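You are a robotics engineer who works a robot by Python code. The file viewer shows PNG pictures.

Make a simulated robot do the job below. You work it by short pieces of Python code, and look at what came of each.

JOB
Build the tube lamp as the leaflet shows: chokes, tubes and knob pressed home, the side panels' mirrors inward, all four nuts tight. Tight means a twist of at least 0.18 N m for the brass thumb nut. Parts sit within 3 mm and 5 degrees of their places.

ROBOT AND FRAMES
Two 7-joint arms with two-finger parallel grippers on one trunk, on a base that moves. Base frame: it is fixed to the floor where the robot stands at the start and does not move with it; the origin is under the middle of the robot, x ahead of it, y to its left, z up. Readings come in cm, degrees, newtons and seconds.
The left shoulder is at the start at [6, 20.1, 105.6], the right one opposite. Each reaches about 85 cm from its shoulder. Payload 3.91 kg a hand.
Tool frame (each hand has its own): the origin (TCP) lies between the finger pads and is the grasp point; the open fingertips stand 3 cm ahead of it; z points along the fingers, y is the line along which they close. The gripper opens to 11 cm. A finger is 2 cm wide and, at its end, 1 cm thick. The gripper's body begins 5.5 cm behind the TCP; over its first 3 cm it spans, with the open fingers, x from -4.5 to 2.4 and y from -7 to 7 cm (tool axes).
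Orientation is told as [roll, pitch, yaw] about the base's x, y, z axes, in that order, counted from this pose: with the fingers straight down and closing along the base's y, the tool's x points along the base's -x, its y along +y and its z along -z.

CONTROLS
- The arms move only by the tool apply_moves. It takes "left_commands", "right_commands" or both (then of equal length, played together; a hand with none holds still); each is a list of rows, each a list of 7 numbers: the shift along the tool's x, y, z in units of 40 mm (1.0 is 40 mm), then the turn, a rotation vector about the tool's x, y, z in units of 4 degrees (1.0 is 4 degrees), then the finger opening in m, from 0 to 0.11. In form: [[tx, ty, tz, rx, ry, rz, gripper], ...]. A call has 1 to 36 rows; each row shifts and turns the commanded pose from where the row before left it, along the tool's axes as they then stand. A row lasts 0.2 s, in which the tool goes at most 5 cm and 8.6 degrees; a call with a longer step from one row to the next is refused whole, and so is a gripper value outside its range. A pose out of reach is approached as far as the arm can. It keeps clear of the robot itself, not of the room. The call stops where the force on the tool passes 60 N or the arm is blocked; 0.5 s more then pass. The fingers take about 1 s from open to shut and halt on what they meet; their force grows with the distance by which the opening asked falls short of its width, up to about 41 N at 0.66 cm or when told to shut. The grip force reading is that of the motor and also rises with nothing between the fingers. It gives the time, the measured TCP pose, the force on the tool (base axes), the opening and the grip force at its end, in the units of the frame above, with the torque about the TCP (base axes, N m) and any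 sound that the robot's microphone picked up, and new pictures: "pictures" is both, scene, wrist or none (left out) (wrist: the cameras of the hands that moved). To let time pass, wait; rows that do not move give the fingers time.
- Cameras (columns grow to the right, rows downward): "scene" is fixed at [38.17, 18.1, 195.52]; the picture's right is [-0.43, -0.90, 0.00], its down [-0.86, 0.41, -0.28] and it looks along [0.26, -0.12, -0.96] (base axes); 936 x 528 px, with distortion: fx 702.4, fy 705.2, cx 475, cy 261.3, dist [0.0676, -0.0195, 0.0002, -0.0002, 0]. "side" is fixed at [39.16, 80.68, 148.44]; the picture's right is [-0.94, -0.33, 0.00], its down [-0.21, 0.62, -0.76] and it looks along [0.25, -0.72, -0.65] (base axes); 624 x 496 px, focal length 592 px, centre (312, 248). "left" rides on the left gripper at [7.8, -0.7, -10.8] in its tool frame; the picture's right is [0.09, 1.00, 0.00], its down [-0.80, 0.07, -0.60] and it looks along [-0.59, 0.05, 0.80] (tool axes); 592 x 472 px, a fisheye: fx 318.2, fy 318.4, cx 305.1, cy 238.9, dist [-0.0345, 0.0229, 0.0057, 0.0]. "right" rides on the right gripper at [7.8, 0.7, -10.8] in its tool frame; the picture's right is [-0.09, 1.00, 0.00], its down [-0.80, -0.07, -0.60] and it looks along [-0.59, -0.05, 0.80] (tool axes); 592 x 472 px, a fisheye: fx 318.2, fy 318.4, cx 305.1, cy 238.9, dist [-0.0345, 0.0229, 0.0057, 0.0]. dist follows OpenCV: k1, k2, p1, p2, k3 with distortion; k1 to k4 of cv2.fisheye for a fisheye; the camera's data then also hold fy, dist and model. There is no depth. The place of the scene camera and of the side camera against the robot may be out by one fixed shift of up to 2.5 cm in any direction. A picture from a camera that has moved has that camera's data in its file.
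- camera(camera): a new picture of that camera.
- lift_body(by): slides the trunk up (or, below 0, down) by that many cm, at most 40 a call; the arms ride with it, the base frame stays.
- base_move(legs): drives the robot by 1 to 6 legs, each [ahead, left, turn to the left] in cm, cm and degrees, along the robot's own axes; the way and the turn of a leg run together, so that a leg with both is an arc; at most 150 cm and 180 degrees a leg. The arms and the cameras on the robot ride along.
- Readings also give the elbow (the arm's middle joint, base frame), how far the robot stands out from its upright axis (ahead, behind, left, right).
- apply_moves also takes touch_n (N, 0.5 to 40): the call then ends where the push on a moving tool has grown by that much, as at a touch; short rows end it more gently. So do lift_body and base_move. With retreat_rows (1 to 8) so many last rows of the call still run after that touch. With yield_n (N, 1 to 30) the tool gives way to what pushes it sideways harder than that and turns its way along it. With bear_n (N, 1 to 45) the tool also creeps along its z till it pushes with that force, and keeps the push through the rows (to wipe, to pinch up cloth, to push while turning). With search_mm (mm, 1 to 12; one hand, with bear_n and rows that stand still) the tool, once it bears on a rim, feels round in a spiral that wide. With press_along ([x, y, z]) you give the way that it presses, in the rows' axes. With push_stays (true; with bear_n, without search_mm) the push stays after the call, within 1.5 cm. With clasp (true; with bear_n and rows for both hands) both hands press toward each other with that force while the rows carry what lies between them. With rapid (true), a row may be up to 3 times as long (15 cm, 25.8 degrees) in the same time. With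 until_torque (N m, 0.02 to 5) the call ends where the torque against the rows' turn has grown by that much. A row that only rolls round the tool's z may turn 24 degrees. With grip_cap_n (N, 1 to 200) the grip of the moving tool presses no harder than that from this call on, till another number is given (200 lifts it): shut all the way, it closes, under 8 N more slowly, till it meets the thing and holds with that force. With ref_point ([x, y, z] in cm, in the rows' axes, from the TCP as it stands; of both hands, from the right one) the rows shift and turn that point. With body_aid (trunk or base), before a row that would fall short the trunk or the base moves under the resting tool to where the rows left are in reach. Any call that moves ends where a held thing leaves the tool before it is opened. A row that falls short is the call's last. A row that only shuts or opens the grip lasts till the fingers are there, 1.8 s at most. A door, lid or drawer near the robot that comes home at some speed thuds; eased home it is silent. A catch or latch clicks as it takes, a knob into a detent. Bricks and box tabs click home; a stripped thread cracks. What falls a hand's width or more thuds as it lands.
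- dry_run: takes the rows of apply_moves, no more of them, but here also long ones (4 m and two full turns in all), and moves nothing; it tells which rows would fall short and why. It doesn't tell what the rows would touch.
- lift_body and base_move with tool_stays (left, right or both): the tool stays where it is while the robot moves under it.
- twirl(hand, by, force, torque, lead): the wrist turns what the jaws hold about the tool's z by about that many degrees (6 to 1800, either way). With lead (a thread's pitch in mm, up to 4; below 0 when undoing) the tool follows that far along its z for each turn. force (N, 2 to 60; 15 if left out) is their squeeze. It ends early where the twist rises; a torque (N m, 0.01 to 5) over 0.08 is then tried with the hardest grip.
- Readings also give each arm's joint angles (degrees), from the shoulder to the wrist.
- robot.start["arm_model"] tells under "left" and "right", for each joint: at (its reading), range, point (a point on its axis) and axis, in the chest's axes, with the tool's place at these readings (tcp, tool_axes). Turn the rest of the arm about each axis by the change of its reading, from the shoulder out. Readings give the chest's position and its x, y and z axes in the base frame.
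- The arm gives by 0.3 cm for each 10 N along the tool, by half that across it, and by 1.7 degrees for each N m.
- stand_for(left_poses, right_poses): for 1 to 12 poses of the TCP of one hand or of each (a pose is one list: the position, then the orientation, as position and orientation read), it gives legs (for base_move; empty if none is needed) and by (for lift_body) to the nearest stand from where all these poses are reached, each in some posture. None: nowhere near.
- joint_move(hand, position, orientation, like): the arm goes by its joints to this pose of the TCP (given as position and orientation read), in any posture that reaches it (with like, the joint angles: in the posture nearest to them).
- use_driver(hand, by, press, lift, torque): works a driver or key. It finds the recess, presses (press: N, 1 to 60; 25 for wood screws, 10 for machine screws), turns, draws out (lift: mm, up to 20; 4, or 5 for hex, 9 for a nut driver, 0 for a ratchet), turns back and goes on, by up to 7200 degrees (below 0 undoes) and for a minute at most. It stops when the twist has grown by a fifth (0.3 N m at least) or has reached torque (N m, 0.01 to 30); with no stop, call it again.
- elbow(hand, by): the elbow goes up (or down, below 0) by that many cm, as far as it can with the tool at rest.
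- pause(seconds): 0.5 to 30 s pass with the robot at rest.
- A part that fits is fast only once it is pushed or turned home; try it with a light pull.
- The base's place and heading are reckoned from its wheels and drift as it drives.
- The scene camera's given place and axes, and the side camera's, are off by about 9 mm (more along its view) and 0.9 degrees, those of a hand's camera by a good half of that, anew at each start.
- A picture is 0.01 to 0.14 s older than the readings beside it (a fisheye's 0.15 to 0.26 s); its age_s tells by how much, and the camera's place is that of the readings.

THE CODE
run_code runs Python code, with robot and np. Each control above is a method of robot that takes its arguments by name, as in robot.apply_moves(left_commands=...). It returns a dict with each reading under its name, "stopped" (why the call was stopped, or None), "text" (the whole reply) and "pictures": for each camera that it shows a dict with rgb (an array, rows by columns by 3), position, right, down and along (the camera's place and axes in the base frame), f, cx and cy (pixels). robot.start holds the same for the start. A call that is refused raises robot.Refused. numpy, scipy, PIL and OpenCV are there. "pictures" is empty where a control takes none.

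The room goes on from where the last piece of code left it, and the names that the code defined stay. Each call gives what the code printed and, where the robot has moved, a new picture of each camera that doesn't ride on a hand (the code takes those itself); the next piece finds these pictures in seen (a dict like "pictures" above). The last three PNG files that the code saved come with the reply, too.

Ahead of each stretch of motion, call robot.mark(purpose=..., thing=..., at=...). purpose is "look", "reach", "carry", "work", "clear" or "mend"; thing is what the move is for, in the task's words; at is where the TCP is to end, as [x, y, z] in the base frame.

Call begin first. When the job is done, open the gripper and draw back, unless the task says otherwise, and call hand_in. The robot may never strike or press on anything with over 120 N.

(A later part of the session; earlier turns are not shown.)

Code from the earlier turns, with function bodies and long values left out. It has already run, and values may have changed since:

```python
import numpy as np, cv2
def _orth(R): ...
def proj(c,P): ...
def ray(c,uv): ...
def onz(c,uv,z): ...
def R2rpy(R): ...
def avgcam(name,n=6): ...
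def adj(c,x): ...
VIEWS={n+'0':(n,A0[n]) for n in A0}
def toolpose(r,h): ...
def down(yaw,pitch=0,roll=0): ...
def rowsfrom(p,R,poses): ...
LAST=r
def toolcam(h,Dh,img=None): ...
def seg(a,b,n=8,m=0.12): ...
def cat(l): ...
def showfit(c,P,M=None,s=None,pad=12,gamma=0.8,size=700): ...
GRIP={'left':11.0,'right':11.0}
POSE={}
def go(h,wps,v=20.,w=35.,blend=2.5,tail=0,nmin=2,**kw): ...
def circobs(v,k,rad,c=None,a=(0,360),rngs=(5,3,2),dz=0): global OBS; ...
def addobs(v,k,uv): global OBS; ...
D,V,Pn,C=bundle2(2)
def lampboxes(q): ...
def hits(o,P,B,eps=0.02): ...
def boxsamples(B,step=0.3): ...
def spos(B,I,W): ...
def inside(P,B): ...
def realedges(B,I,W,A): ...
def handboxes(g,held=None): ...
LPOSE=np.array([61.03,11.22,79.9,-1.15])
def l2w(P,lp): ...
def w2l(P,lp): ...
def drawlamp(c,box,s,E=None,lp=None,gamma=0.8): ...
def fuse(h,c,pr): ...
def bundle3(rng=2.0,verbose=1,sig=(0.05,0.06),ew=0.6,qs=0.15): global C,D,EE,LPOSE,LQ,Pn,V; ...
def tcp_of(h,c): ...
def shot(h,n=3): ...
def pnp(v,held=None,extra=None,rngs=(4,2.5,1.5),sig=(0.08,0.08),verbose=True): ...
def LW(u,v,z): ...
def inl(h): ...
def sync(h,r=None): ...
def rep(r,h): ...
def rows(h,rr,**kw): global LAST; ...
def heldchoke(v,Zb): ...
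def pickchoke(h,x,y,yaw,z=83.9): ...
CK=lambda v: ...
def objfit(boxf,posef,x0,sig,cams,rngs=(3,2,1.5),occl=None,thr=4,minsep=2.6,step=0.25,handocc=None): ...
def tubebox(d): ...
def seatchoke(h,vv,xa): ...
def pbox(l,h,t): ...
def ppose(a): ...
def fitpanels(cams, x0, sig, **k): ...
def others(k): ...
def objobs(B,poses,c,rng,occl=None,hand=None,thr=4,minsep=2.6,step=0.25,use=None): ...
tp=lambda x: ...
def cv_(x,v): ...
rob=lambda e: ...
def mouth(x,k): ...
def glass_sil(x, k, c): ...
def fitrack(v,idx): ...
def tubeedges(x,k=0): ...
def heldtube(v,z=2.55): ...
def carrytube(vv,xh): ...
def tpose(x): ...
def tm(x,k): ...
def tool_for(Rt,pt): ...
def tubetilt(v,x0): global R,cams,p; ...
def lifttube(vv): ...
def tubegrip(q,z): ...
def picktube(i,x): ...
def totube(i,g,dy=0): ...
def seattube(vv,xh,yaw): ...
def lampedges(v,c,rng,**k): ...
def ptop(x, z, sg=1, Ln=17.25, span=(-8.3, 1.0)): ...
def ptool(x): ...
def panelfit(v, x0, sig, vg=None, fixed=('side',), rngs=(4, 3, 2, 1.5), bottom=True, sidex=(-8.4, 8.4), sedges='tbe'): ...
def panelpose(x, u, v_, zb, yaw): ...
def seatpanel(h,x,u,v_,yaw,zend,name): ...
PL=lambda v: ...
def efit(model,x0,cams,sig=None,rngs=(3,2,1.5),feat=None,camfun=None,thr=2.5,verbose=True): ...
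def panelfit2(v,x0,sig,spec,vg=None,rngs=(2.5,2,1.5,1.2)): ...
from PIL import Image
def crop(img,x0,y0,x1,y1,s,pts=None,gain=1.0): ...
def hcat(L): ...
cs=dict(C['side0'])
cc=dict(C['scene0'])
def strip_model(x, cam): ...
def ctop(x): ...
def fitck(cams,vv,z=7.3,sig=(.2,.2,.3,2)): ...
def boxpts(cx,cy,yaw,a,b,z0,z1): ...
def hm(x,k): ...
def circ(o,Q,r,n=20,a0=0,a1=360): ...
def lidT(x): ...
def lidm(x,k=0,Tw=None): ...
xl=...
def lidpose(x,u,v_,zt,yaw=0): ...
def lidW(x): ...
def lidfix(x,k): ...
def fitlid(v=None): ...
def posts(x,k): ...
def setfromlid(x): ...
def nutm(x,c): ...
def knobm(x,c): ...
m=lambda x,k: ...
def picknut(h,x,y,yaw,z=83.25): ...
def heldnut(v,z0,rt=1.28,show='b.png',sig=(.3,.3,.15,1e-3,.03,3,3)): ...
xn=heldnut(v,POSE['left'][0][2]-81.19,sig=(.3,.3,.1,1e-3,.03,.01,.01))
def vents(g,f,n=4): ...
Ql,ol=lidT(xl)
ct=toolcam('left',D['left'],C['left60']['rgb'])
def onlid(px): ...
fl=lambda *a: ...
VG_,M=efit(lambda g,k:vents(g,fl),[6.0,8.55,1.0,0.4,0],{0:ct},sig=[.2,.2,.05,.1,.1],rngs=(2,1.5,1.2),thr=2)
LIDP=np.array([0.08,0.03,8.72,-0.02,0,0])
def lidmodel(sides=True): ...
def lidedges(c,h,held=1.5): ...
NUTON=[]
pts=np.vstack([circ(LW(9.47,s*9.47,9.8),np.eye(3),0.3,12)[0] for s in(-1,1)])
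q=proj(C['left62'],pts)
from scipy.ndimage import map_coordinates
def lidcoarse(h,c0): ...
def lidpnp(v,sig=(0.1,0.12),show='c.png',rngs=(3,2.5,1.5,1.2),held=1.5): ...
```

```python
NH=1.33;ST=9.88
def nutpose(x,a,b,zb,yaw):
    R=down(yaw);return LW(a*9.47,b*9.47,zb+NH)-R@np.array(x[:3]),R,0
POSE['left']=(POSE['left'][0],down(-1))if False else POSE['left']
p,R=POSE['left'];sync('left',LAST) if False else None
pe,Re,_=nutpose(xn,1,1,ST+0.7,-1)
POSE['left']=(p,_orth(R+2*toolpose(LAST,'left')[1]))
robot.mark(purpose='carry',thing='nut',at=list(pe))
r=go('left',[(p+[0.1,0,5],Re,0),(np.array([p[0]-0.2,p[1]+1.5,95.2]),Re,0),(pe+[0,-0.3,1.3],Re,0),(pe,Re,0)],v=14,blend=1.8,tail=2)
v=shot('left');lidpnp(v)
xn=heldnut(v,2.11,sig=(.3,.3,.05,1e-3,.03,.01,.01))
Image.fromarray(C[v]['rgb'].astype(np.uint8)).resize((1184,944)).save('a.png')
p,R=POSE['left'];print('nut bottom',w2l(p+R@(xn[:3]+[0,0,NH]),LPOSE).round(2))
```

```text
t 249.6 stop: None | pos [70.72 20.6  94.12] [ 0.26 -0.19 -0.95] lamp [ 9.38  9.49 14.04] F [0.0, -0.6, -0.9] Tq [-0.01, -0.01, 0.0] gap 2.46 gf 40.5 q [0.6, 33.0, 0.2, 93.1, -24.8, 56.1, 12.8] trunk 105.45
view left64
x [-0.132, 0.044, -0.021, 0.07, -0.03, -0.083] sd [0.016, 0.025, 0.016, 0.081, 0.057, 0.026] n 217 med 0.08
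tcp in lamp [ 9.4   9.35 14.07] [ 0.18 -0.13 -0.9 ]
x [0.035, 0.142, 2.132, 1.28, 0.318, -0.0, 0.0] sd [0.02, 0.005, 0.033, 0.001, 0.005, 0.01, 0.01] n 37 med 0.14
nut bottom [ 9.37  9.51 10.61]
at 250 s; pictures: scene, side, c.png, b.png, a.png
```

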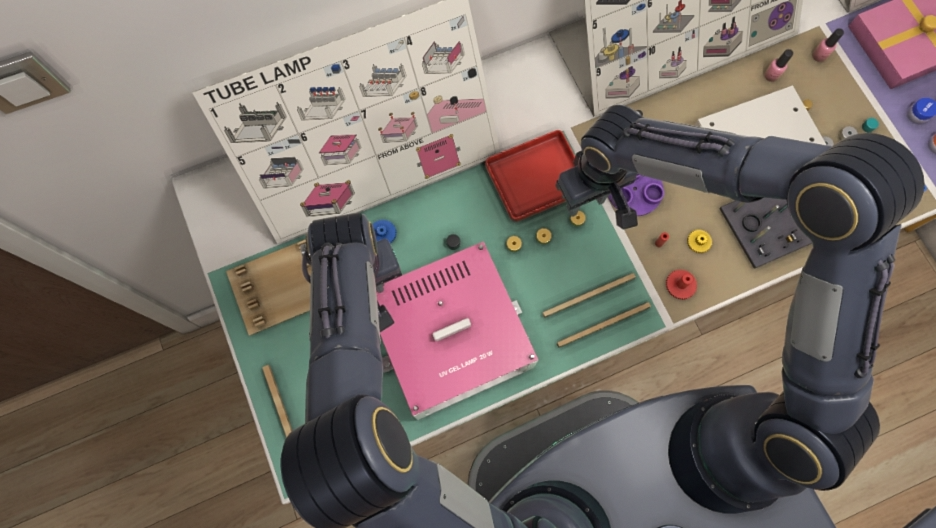

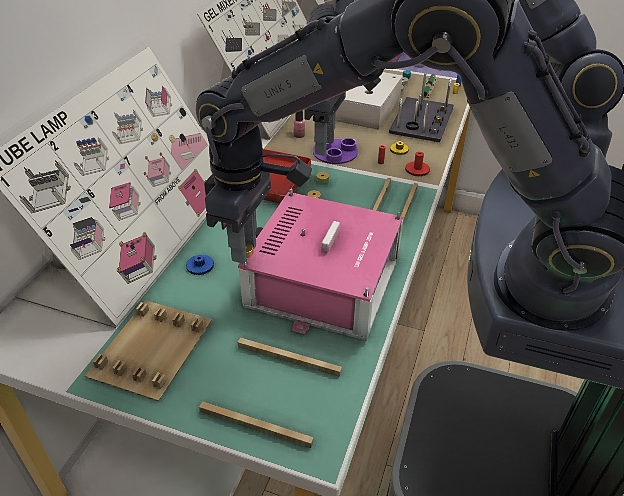

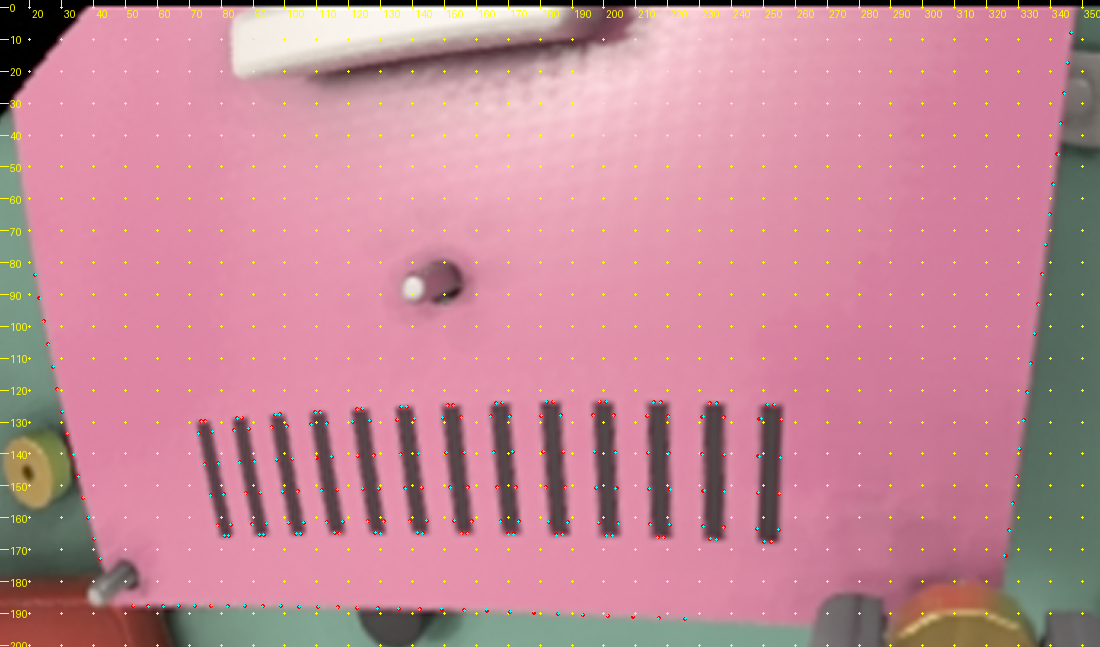

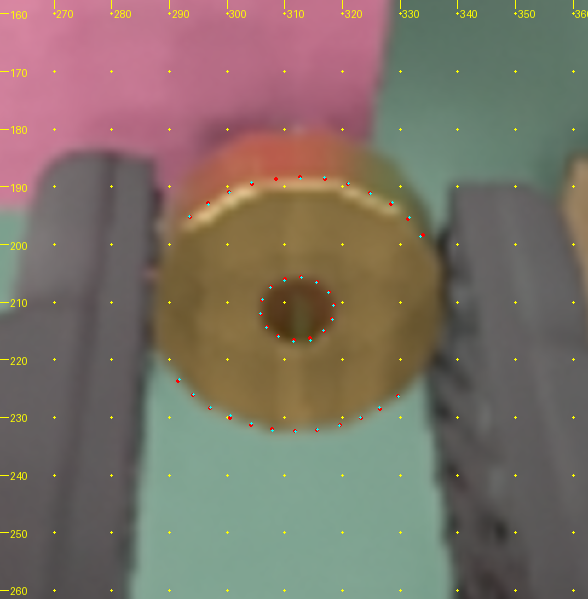

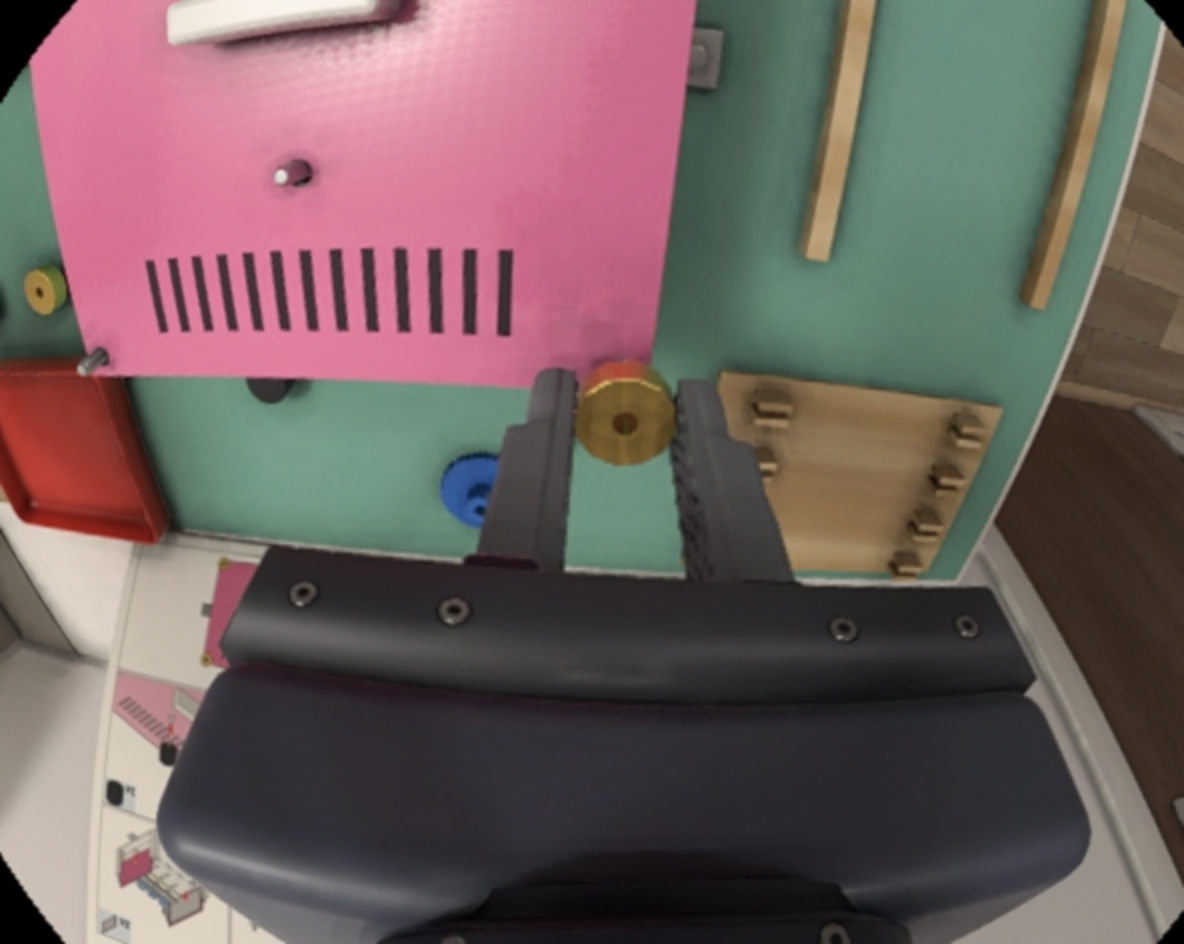

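```python
robot.mark(purpose='work',thing='nut',at=list(nutpose(xn,1,1,9.3,-1)[0]))
r=go('left',[nutpose(xn,1,1,ST+0.3,-1),nutpose(xn,1,1,8.8,-1)],v=1.2,blend=0.1,touch_n=4,tail=1)
def nutstate(h,zn,show='b.png'):
    v=shot(h);lidpnp(v,show=None)
    x=heldnut(v,zn,sig=(.3,.3,.15,1e-3,.03,.01,.01),show=show)
    p,R=POSE[h];print('nut bottom',w2l(p+R@(x[:3]+[0,0,NH]),LPOSE).round(2));return v,x
v,x=nutstate('left',2.12)
```

```text
t 251.7 stop: stopped in row 8 (left hand): the force on the tool changed by as much as was asked; the commanded pose now lies on the row's line, as far along as the tool got | pos [70.77 20.55 92.75] [-0.12  0.06 -1.03] lamp [ 9.43  9.45 12.66] F [1.1, 1.0, -0.2] Tq [0.0, -0.01, -0.01] gap 2.46 gf 40.4 q [1.3, 34.4, 0.0, 93.3, -24.7, 54.3, 12.5] trunk 105.45
   > stopped in row 8 (left hand): the force on the tool changed by as much as was asked; the commanded pose now lies on the row's line, as far along as the tool got
view left65
x [-0.097, 0.026, 0.022, -0.023, 0.005, -0.135] sd [0.014, 0.023, 0.015, 0.081, 0.055, 0.026] n 208 med 0.08
tcp in lamp [ 9.48  9.35 12.66] [-0.19  0.03 -0.92]
x [0.021, 0.145, 2.168, 1.28, 0.319, -0.0, 0.0] sd [0.025, 0.006, 0.041, 0.001, 0.005, 0.01, 0.01] n 38 med 0.14
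nut bottom [9.46 9.49 9.16]
at 252 s; pictures: scene, side, b.png
```

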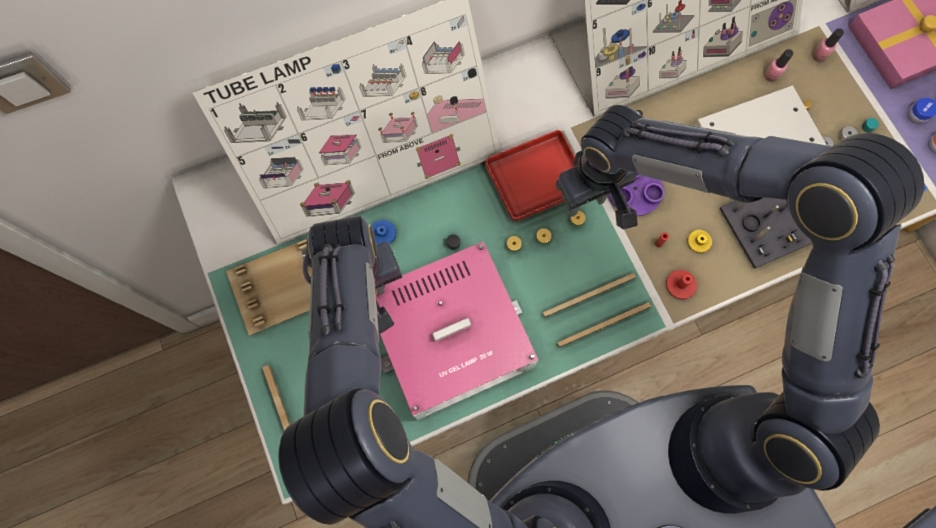

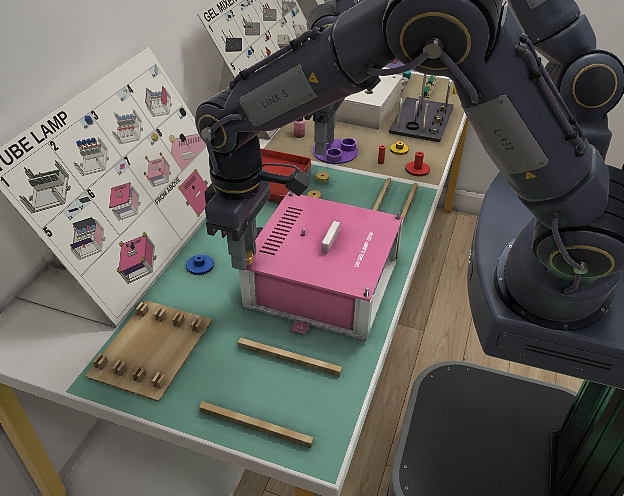

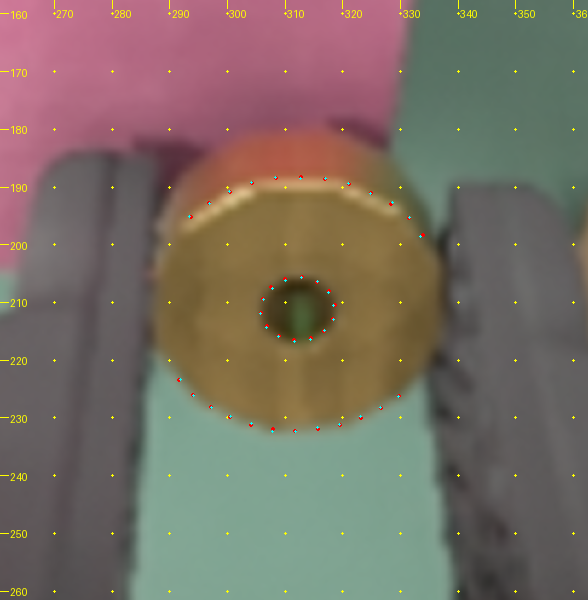

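```python
def twirl(h,by,**kw):
    global LAST
    r=robot.twirl(hand=h,by=by,**kw);LAST=r;GRIP[h]=r[h+'_finger_gap'];sync(h,r);rep(r,h);return r
robot.mark(purpose='work',thing='nut',at=list(nutpose(xn,1,1,8.75,-1)[0]))
r=twirl('left',720,lead=1.5,torque=0.27)
print(r['text'][-700:])
v=shot('left')
Image.fromarray(C[v]['rgb'].astype(np.uint8)).resize((1184,944)).save('a.png')
```

```text
t 291.3 stop: None | pos [70.85 20.72 92.47] [-1.8000e-01  1.2000e-01  1.7857e+02] lamp [ 9.51  9.61 12.39] F [-0.2, 0.5, 0.2] Tq [0.02, -0.03, -0.01] gap 3.91 gf 0.0 q [21.2, 37.7, 28.6, 93.6, -43.7, 61.4, -154.5] trunk 105.45
   > fingers rolled: 720.0
   > strokes: 5
ngles: [21.2, 37.7, 28.6, 93.6, -43.7, 61.4, -154.5]
left_elbow: [45.84, 33.04, 128.23]
right_position: [70.31, -17.14, 90.84]
right_orientation: [0.4, 0.1, -0.3]
right_ft_force: [0.0, 0.1, 0.0]
right_mean force: [0.25, 0.2, -0.02]
right_wrist_torque: [-0.01, -0.01, -0.03]
right_finger_gap: 3.97
right_gripper_force: 0.1
right_joint angles: [-14.0, 40.6, -5.1, 94.8, -21.1, 50.2, 24.7]
right_elbow: [48.25, -27.14, 131.46]
trunk travel left (down, up): [-49.9, 9.1]
robot x, y, heading: [20.69, -3.47, 0.1]
stands out: [60.3, 28.7, 44.1, 30.1]
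chest position: [20.96, -3.4, 105.45]
chest axes: [[1.0, 0.0021, -0.0023], [-0.0021, 1.0, -0.0004], [0.0023, 0.0004, 1.0]]
fingers rolled: 720.0
strokes: 5
view left66
at 291 s; pictures: scene, side, a.png
```

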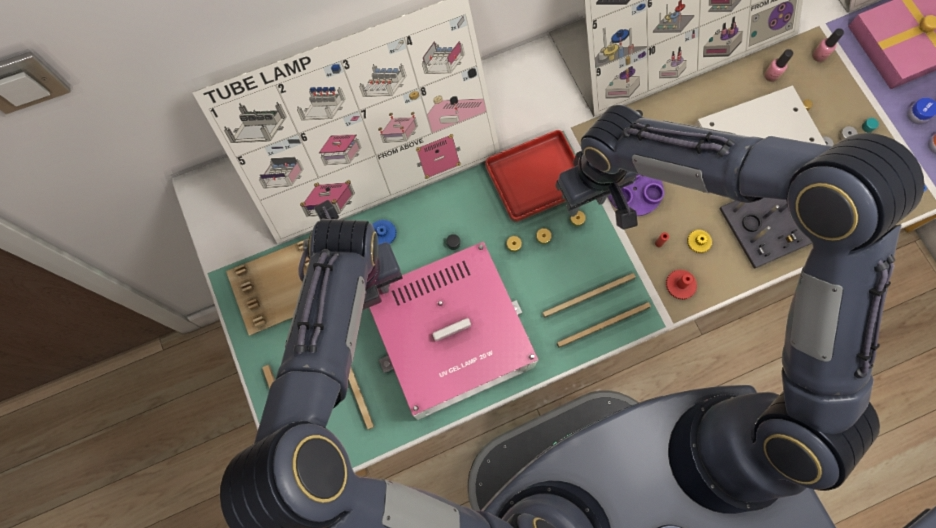

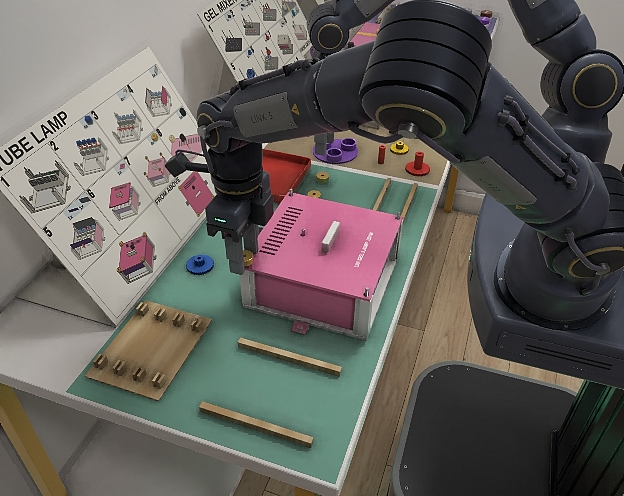

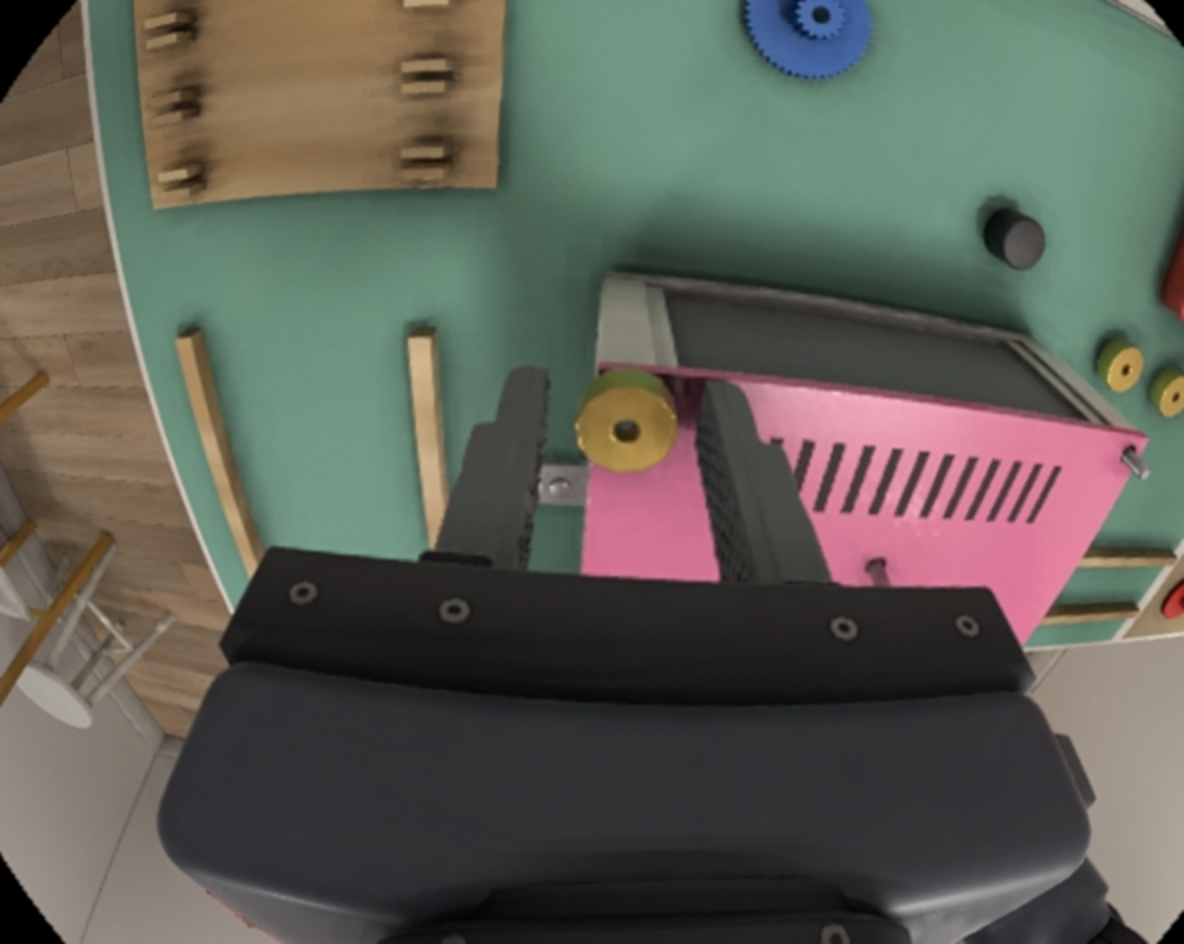

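```python
def nutheight(v,a,b,z0,show='b.png'):
    c=C[v]
    def m(x,k=0):
        o=LW(a*9.47+x[0],b*9.47+x[1],x[2]);d=c['position']-o;az=np.degrees(np.arctan2(d[1],d[0]))
        return cat([circ(o,np.eye(3),1.28,12,az+130,az+230),circ(o,np.eye(3),1.28,12,az-50,az+50),circ(o,np.eye(3),.318,14)])
    x,M=efit(m,[0,0,z0],{0:c},sig=[.01,.05,.4],rngs=(5,3,2,1.5),thr=2)
    if show: showfit(c,m(x)[0],M[0],size=600,pad=30).save(show)
    return x
NUTON=[(1,1)]
lidpnp(v,held=2.5)
nutheight('left65',1,1,10.5,None);nutheight(v,1,1,10.3)
x=heldnut(v,2.1,sig=(.3,.3,.15,1e-3,.03,.01,.01),show=None)
cs['rgb']=avgcam('side',6)[0]['rgb']
pts=np.vstack([circ(LW(9.47,9.47,z),np.eye(3),1.28,24)[0] for z in(10.3,8.97)])
Image.fromarray(crop(cs['rgb'],222,235,272,285,14,proj(cs,pts),gain=1.4)).save('a.png')
```

```text
x [-0.036, -0.105, -0.082, -0.071, -0.042, -0.124] sd [0.02, 0.032, 0.035, 0.095, 0.081, 0.037] n 154 med 0.08
tcp in lamp [ 9.62  9.67 12.4 ] [-2.8000e-01  4.0000e-02  1.7865e+02]
x [-0.001, 0.022, 10.473] sd [0.009, 0.005, 0.016] n 37 med 0.13
x [-0.012, 0.011, 10.3] sd [0.01, 0.006, 0.018] n 38 med 0.43
x [-0.37, 0.227, 2.424, 1.28, 0.336, 0.0, 0.0] sd [0.028, 0.006, 0.045, 0.001, 0.005, 0.01, 0.01] n 38 med 0.14
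at 291 s; pictures: c.png, b.png, a.png
```

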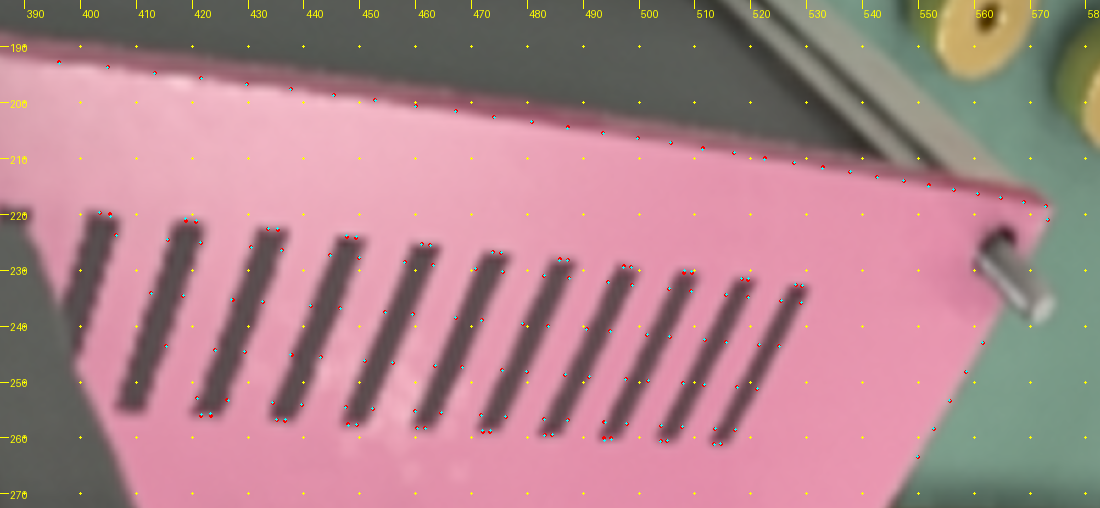

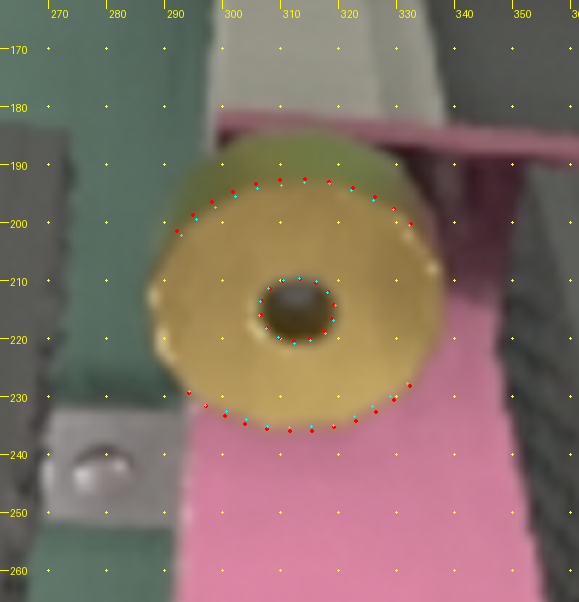

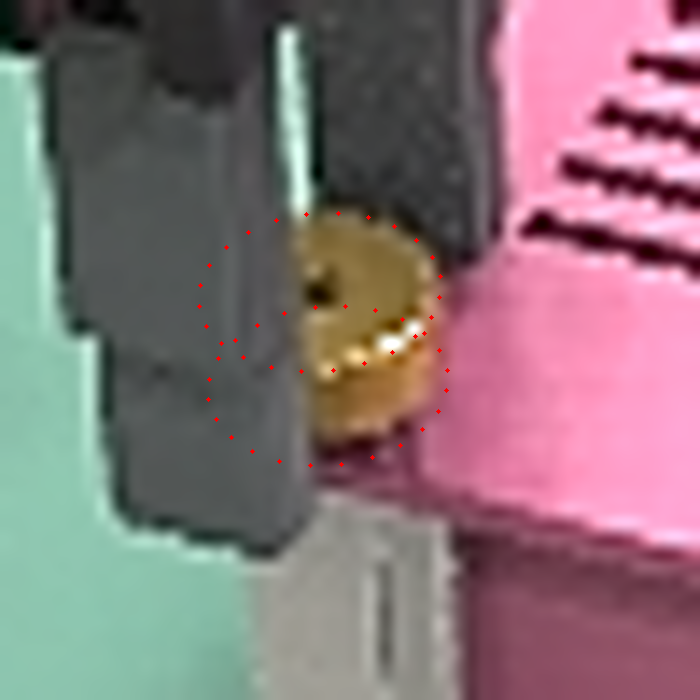

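```python
r=twirl('left',1440,lead=1.0,torque=0.27)
v=shot('left')
Image.fromarray(C[v]['rgb'].astype(np.uint8)).resize((1184,944)).save('a.png')
lidpnp(v,held=2.5,show=None);nutheight(v,1,1,10.1)
cs['rgb']=avgcam('side',6)[0]['rgb']
pts=np.vstack([circ(LW(9.47,9.47,z),np.eye(3),1.28,24)[0] for z in(10.05,8.72)])
Image.fromarray(crop(cs['rgb'],222,235,272,285,14,proj(cs,pts),gain=1.4)).save('c.png')
```

```text
t 356.5 stop: the twist at the wrist rose to the torque asked for | pos [70.62 20.61 92.47] [ 2.000e-02  5.900e-01 -2.074e+01] lamp [ 9.28  9.5  12.38] F [-0.2, 0.3, 0.4] Tq [-0.02, 0.03, -0.01] gap 3.96 gf 0.2 q [-4.0, 35.1, -7.4, 93.3, -20.1, 53.3, -10.5] trunk 105.45
   > fingers rolled: 733.0
   > strokes: 7
   > stopped: the twist at the wrist rose to the torque asked for
view left67
x [-0.134, 0.072, -0.027, 0.019, 0.075, -0.022] sd [0.014, 0.024, 0.017, 0.077, 0.055, 0.029] n 194 med 0.07
tcp in lamp [ 9.29  9.37 12.44] [  0.07   0.62 -20.68]
x [0.001, 0.038, 10.102] sd [0.009, 0.005, 0.017] n 38 med 0.14
at 357 s; pictures: scene, side, a.png, b.png, c.png
```

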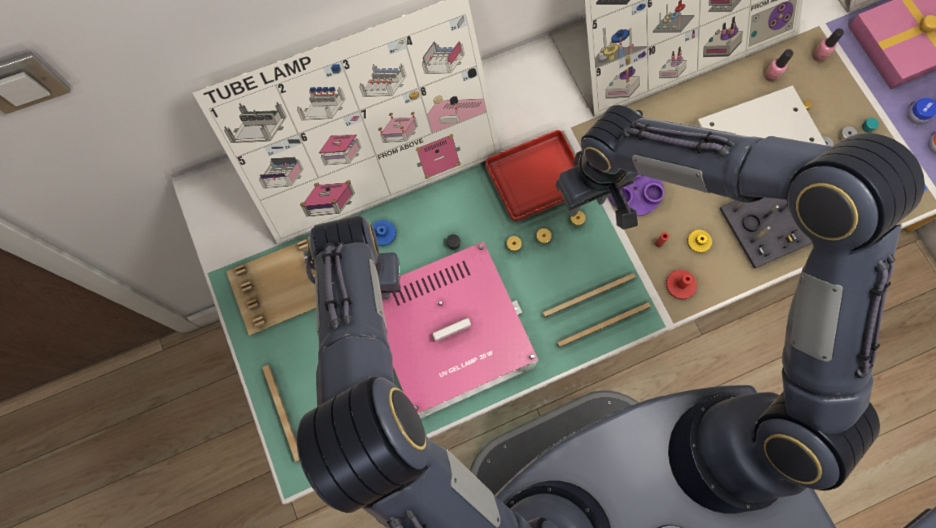

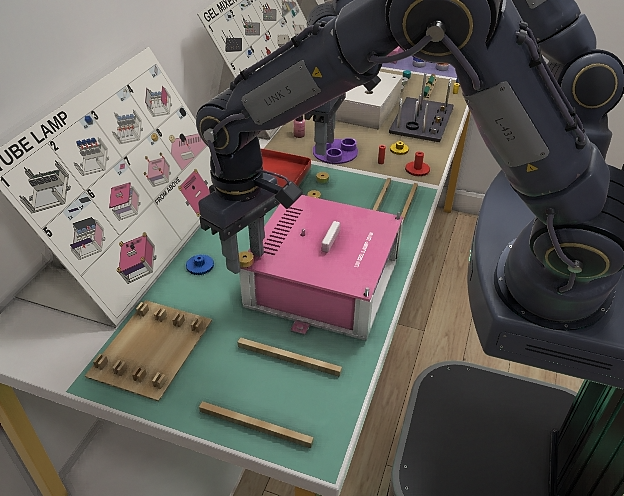

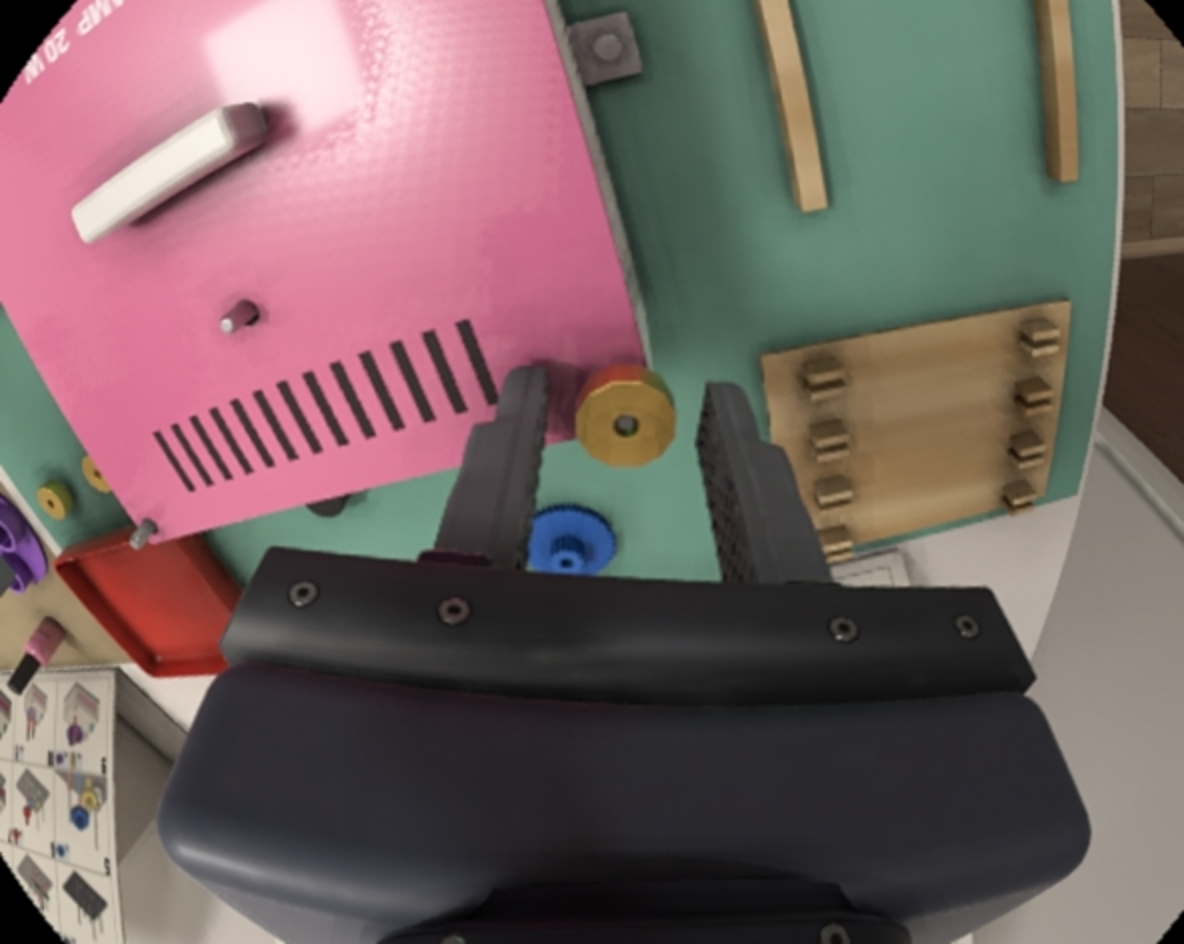

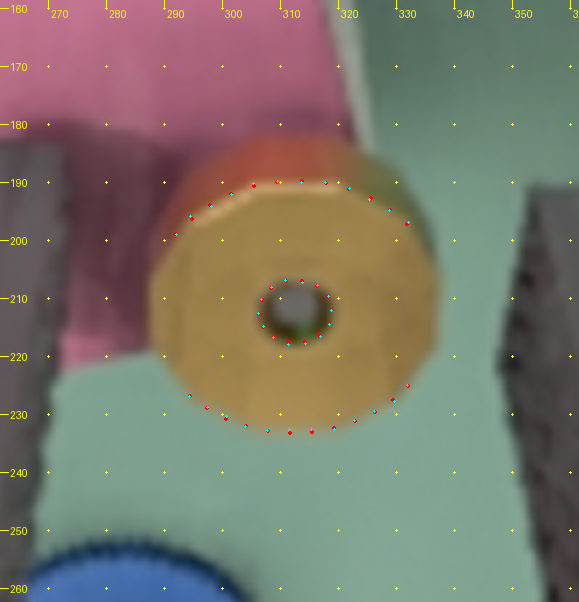

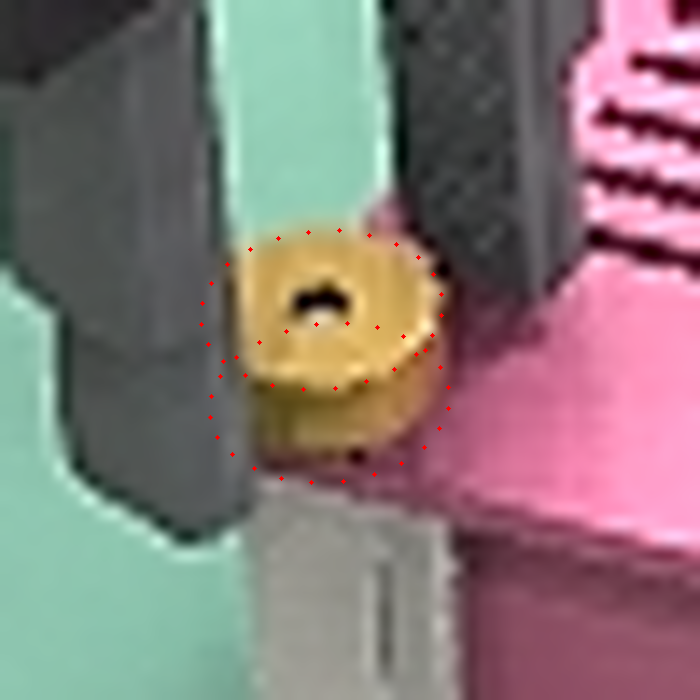

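```python
def dryw(h,wps,v=60,w=120):
    p,R=POSE[h];wps=[(np.array(q[0],float),down(q[1]) if np.isscalar(q[1]) else q[1],4) for q in wps]
    try:
        t=robot.dry_run(**{h+'_commands':rowsfrom(p,R,wps)})['text']
    except Exception as e: t='ERR '+str(e)
    return t
FL=LW(-9.47,9.47,12.4);FR=LW(-9.47,-9.47,12.4);BR=LW(9.47,-9.47,12.4);up=np.array([0,0,4.])
print('left FL',dryw('left',[(POSE['left'][0]+up,-20),(FL+up,-90),(FL,-90)]+[(FL,y) for y in(-60,-30,0,30,60)]))
print('left FL',dryw('left',[(POSE['left'][0]+up,-20),(FL+up,-90),(FL,-90)]+[(FL,y) for y in(-120,-150,-180,-210)]))
print('right FR',dryw('right',[((70,-17,97),0),(FR+up,0),(FR,0)]+[(FR,y) for y in(-30,-60,-90,-120,-150)]))
print('right FR',dryw('right',[((70,-17,97),0),(FR+up,0),(FR,0)]+[(FR,y) for y in(30,60,90,120)]))
print(LAST['text'].split('\n')[17:20])
# red tray's near rim, from the scene picture
cc['rgb']=avgcam('scene',4)[0]['rgb']
for nm in('N2','N3','N4'):
    cams={'scene':cc,'r':C['right35']}
    if nm=='N2': cams['l']=C['left66']
    m=lambda x,k:nutm(x,cams[k])
    x,M=efit(m,[*Pn[nm][:2],81.19,1.278,0.31],cams,sig=[.3,.3,.02,.02,.03],rngs=(3,2,1.5),thr=2)
print([onz(cc,np.array(q,float),82.2).round(1) for q in[(485,163),(513,221),(578,192),(560,130)]])
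Image.fromarray(C['right35']['rgb'].astype(np.uint8)).resize((1184,944)).save('a.png')
```

```text
left FL every row is in reach
left FL every row is in reach
right FR every row is in reach
right FR every row is in reach
['right_joint angles: [-14.0, 40.6, -5.1, 94.8, -21.1, 50.2, 24.7]', 'right_elbow: [48.25, -27.14, 131.46]', 'trunk travel left (down, up): [-49.9, 9.1]']
x [71.012, -4.974, 81.185, 1.274, 0.292] sd [0.005, 0.005, 0.006, 0.004, 0.007] n 108 med 0.12
x [70.126, -10.221, 81.189, 1.277, 0.306] sd [0.008, 0.006, 0.016, 0.004, 0.007] n 72 med 0.12
x [70.579, -17.019, 81.187, 1.276, 0.318] sd [0.009, 0.005, 0.019, 0.004, 0.007] n 67 med 0.12
[array([[86. , -6.5, 82.2]]), array([[74.3, -6.4, 82.2]]), array([[ 74.4, -18.9,  82.2]]), array([[ 86.2, -21.3,  82.2]])]
at 357 s; pictures: scene, side, a.png
```

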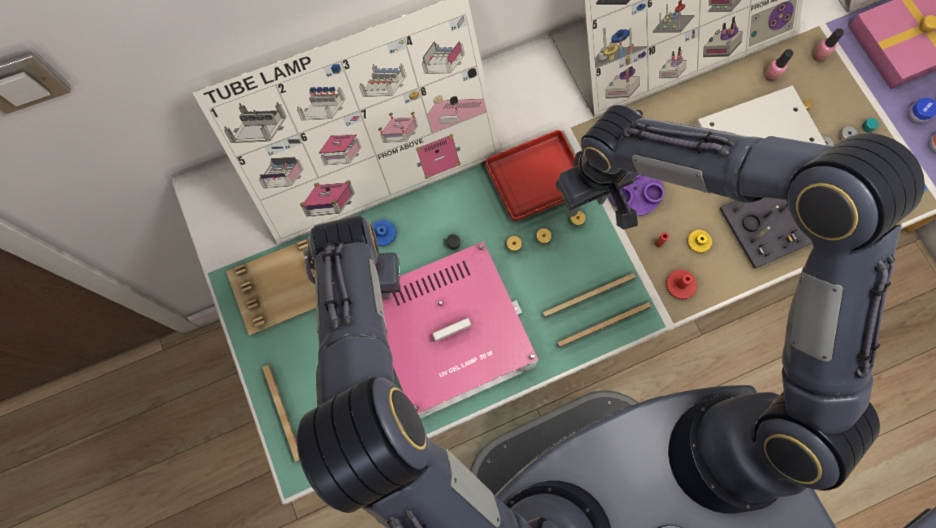

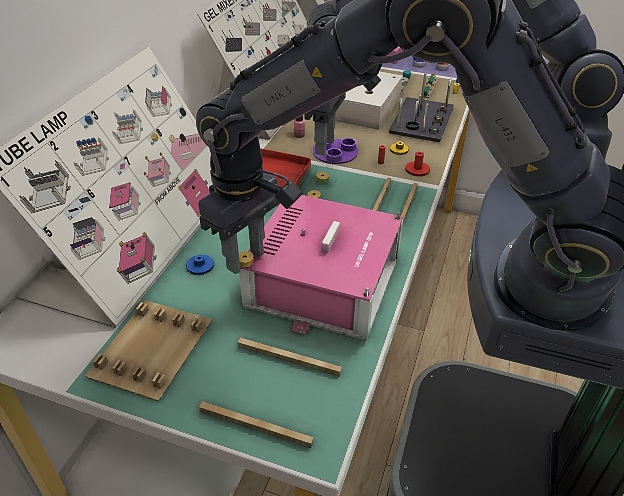

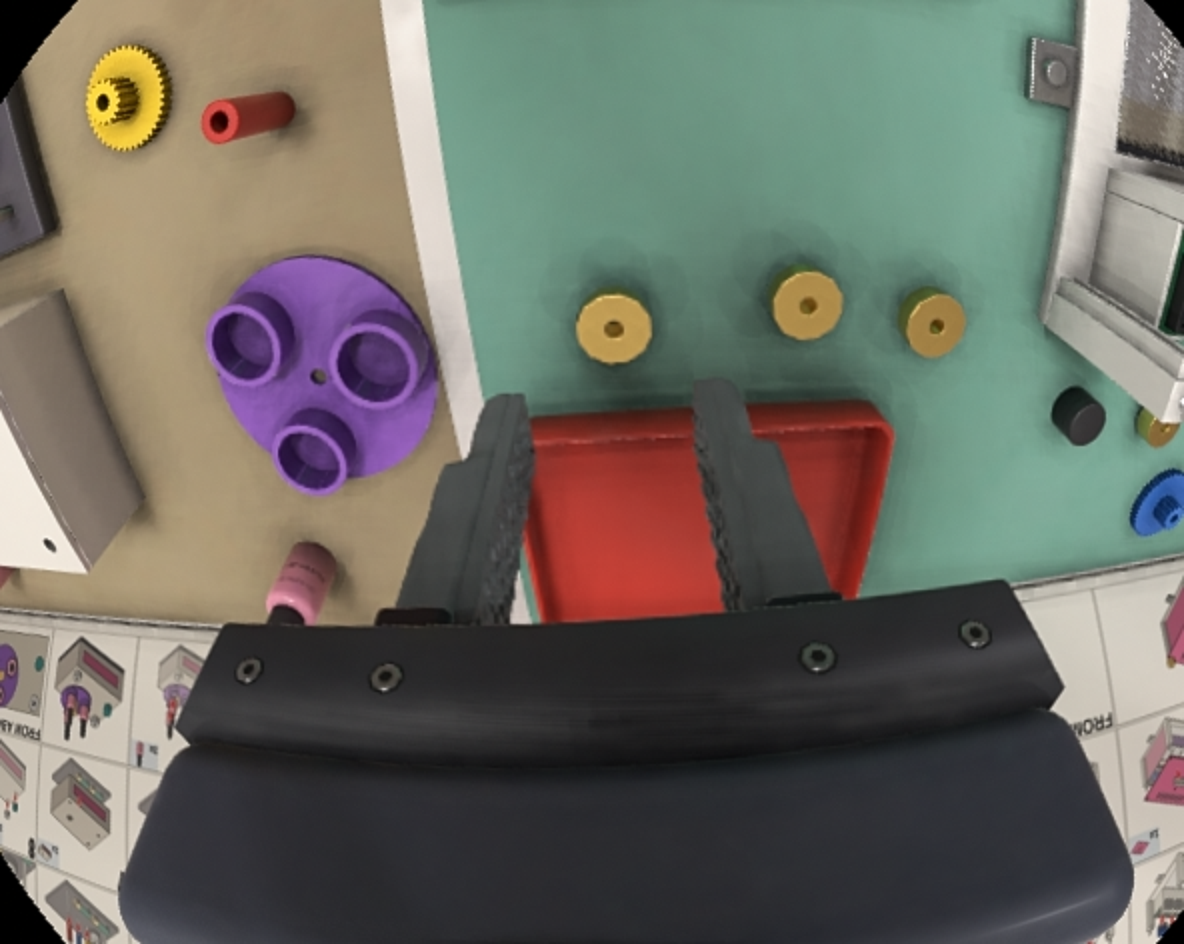

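```python
def aimnut(h,N,show='b.png'):
    v=shot(h)
    x,M=efit(lambda x,k:nutm(x,C[v]),[N[0],N[1],81.19,1.277,0.31],{v:C[v]},sig=[.3,.3,.02,.02,.05],rngs=(6,4,3,2,1.5),thr=2)
    if show: showfit(C[v],nutm(x,C[v])[0],M[v],size=500,pad=25).save(show)
    print('tcp',POSE[h][0].round(2));return x
N4=[70.58,-17.02];N3=[70.126,-10.22];N2=[71.01,-4.975]
robot.mark(purpose='reach',thing='nut',at=[N4[0],N4[1],83.25])
r=go('right',[(np.array([N4[0],N4[1],85.6]),0,3.8)],v=9,tail=2)
x=aimnut('right',N4)
r=picknut('right',x[0],x[1],0)
v=shot('right');print(POSE['right'][0])
xr=heldnut(v,POSE['right'][0][2]-81.19,sig=(.3,.3,.1,1e-3,.03,.01,.01),show='a.png')
```

```text
t 358.5 stop: None | pos [ 70.45 -16.98  85.61] [ 0.1  -0.14 -0.07] lamp [  9.86 -28.09   5.52] F [-0.2, 0.4, -0.2] Tq [-0.04, -0.02, 0.01] gap 3.88 gf 0.0 q [-12.9, 47.1, -6.5, 95.2, -22.4, 42.8, 25.7] trunk 105.45
view right68
x [70.595, -16.861, 81.19, 1.28, 0.325] sd [0.012, 0.005, 0.02, 0.004, 0.006] n 36 med 0.12
tcp [ 70.45 -16.98  85.61]
t 360.2 stop: None | pos [ 70.79 -16.85  83.2 ] [ 0.04  0.16 -0.08] lamp [ 10.19 -27.95   3.11] F [0.3, 1.1, 0.0] Tq [0.01, 0.04, -0.01] gap 3.29 gf 0.1 q [-12.3, 50.5, -6.9, 94.3, -22.7, 40.4, 26.0] trunk 105.45
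t 361.3 stop: None | pos [ 70.67 -16.82  83.16] [-0.02  0.23 -0.1 ] lamp [ 10.08 -27.93   3.08] F [-0.7, 0.2, -0.8] Tq [-0.03, 0.01, -0.02] gap 2.32 gf 41.2 q [-12.3, 50.5, -6.9, 94.3, -22.6, 40.6, 26.0] trunk 105.45
view right69
[ 70.67328917 -16.82344667  83.16390136]
x [0.156, -0.006, 1.999, 1.28, 0.325, 0.0, 0.0] sd [0.023, 0.005, 0.037, 0.001, 0.004, 0.01, 0.01] n 38 med 0.24
at 361 s; pictures: scene, side, b.png, a.png
```

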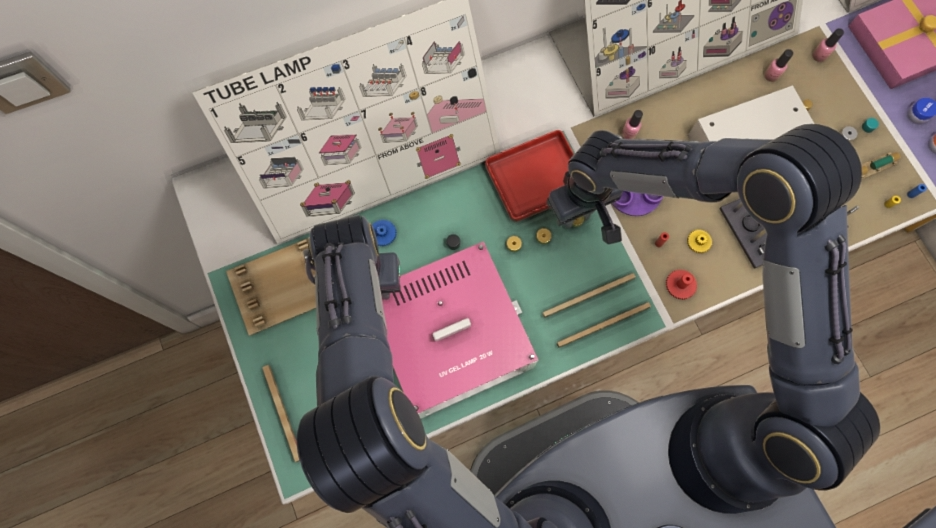

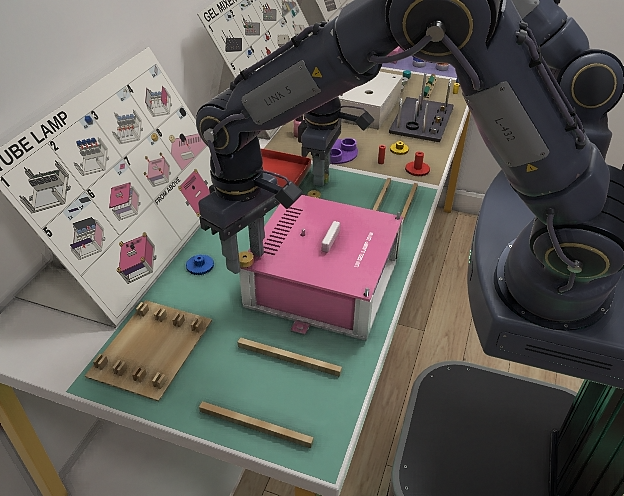

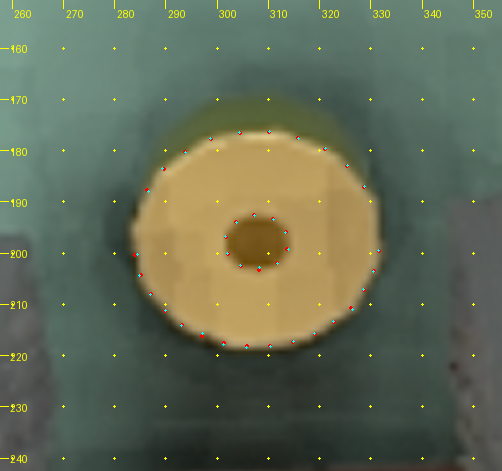

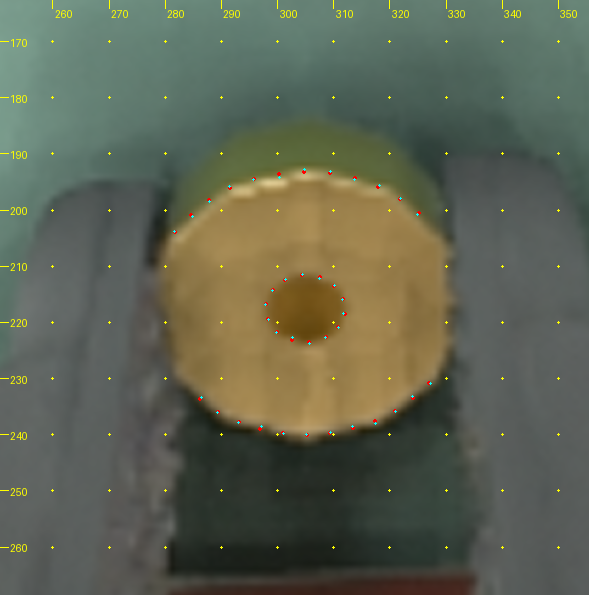

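```python
print('right FL (left still at the stud)',dryw('right',[((70,-17,97),0),(FR+up,0),(FL+up,0),(FL,0)]+[(FL,y) for y in(-45,-90,-135,-180)]))
p,R=POSE['left']
robot.mark(purpose='clear',thing='nut',at=[56,45,103])
r=go('left',[(p+[0,0,3.5],R,4.0),(np.array([67,27,100]),-15,4.0),(np.array([56,45,103]),0,4.0)],v=20,blend=2.0)
print('right FL',dryw('right',[((70,-17,97),0),(FR+up,0),(FL+up,0),(FL,0)]+[(FL,y) for y in(-45,-90,-135,-180)]))
print('right FL',dryw('right',[((70,-17,97),0),(FR+up,0),(FL+up,0),(FL,0)]+[(FL,y) for y in(45,90,135,180)]))
```

```text
right FL (left still at the stud) right hand would fall short: row 8 (row 8: the arm would meet the other arm; short by 0.0 cm and 43.0 degrees; another posture of the arm reaches the last pose; with body_aid the robot looks for a place from which the rows are in reach)
t 364.4 stop: None | pos [ 56.02  45.19 102.92] [-0.1   0.24 -0.26] lamp [-5.8  33.78 22.83] F [0.4, -0.4, 0.1] Tq [0.01, 0.03, 0.02] gap 3.96 gf 0.1 q [18.1, 9.3, -19.6, 93.5, -14.0, 66.1, -33.1] trunk 105.38
right FL right hand would fall short: row 8 (row 8: the arm would meet the robot's body; short by 0.0 cm and 35.0 degrees; another posture of the arm reaches the last pose; with body_aid the robot looks for a place from which the rows are in reach)
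right FL every row is in reach
at 364 s; pictures: scene, side
```

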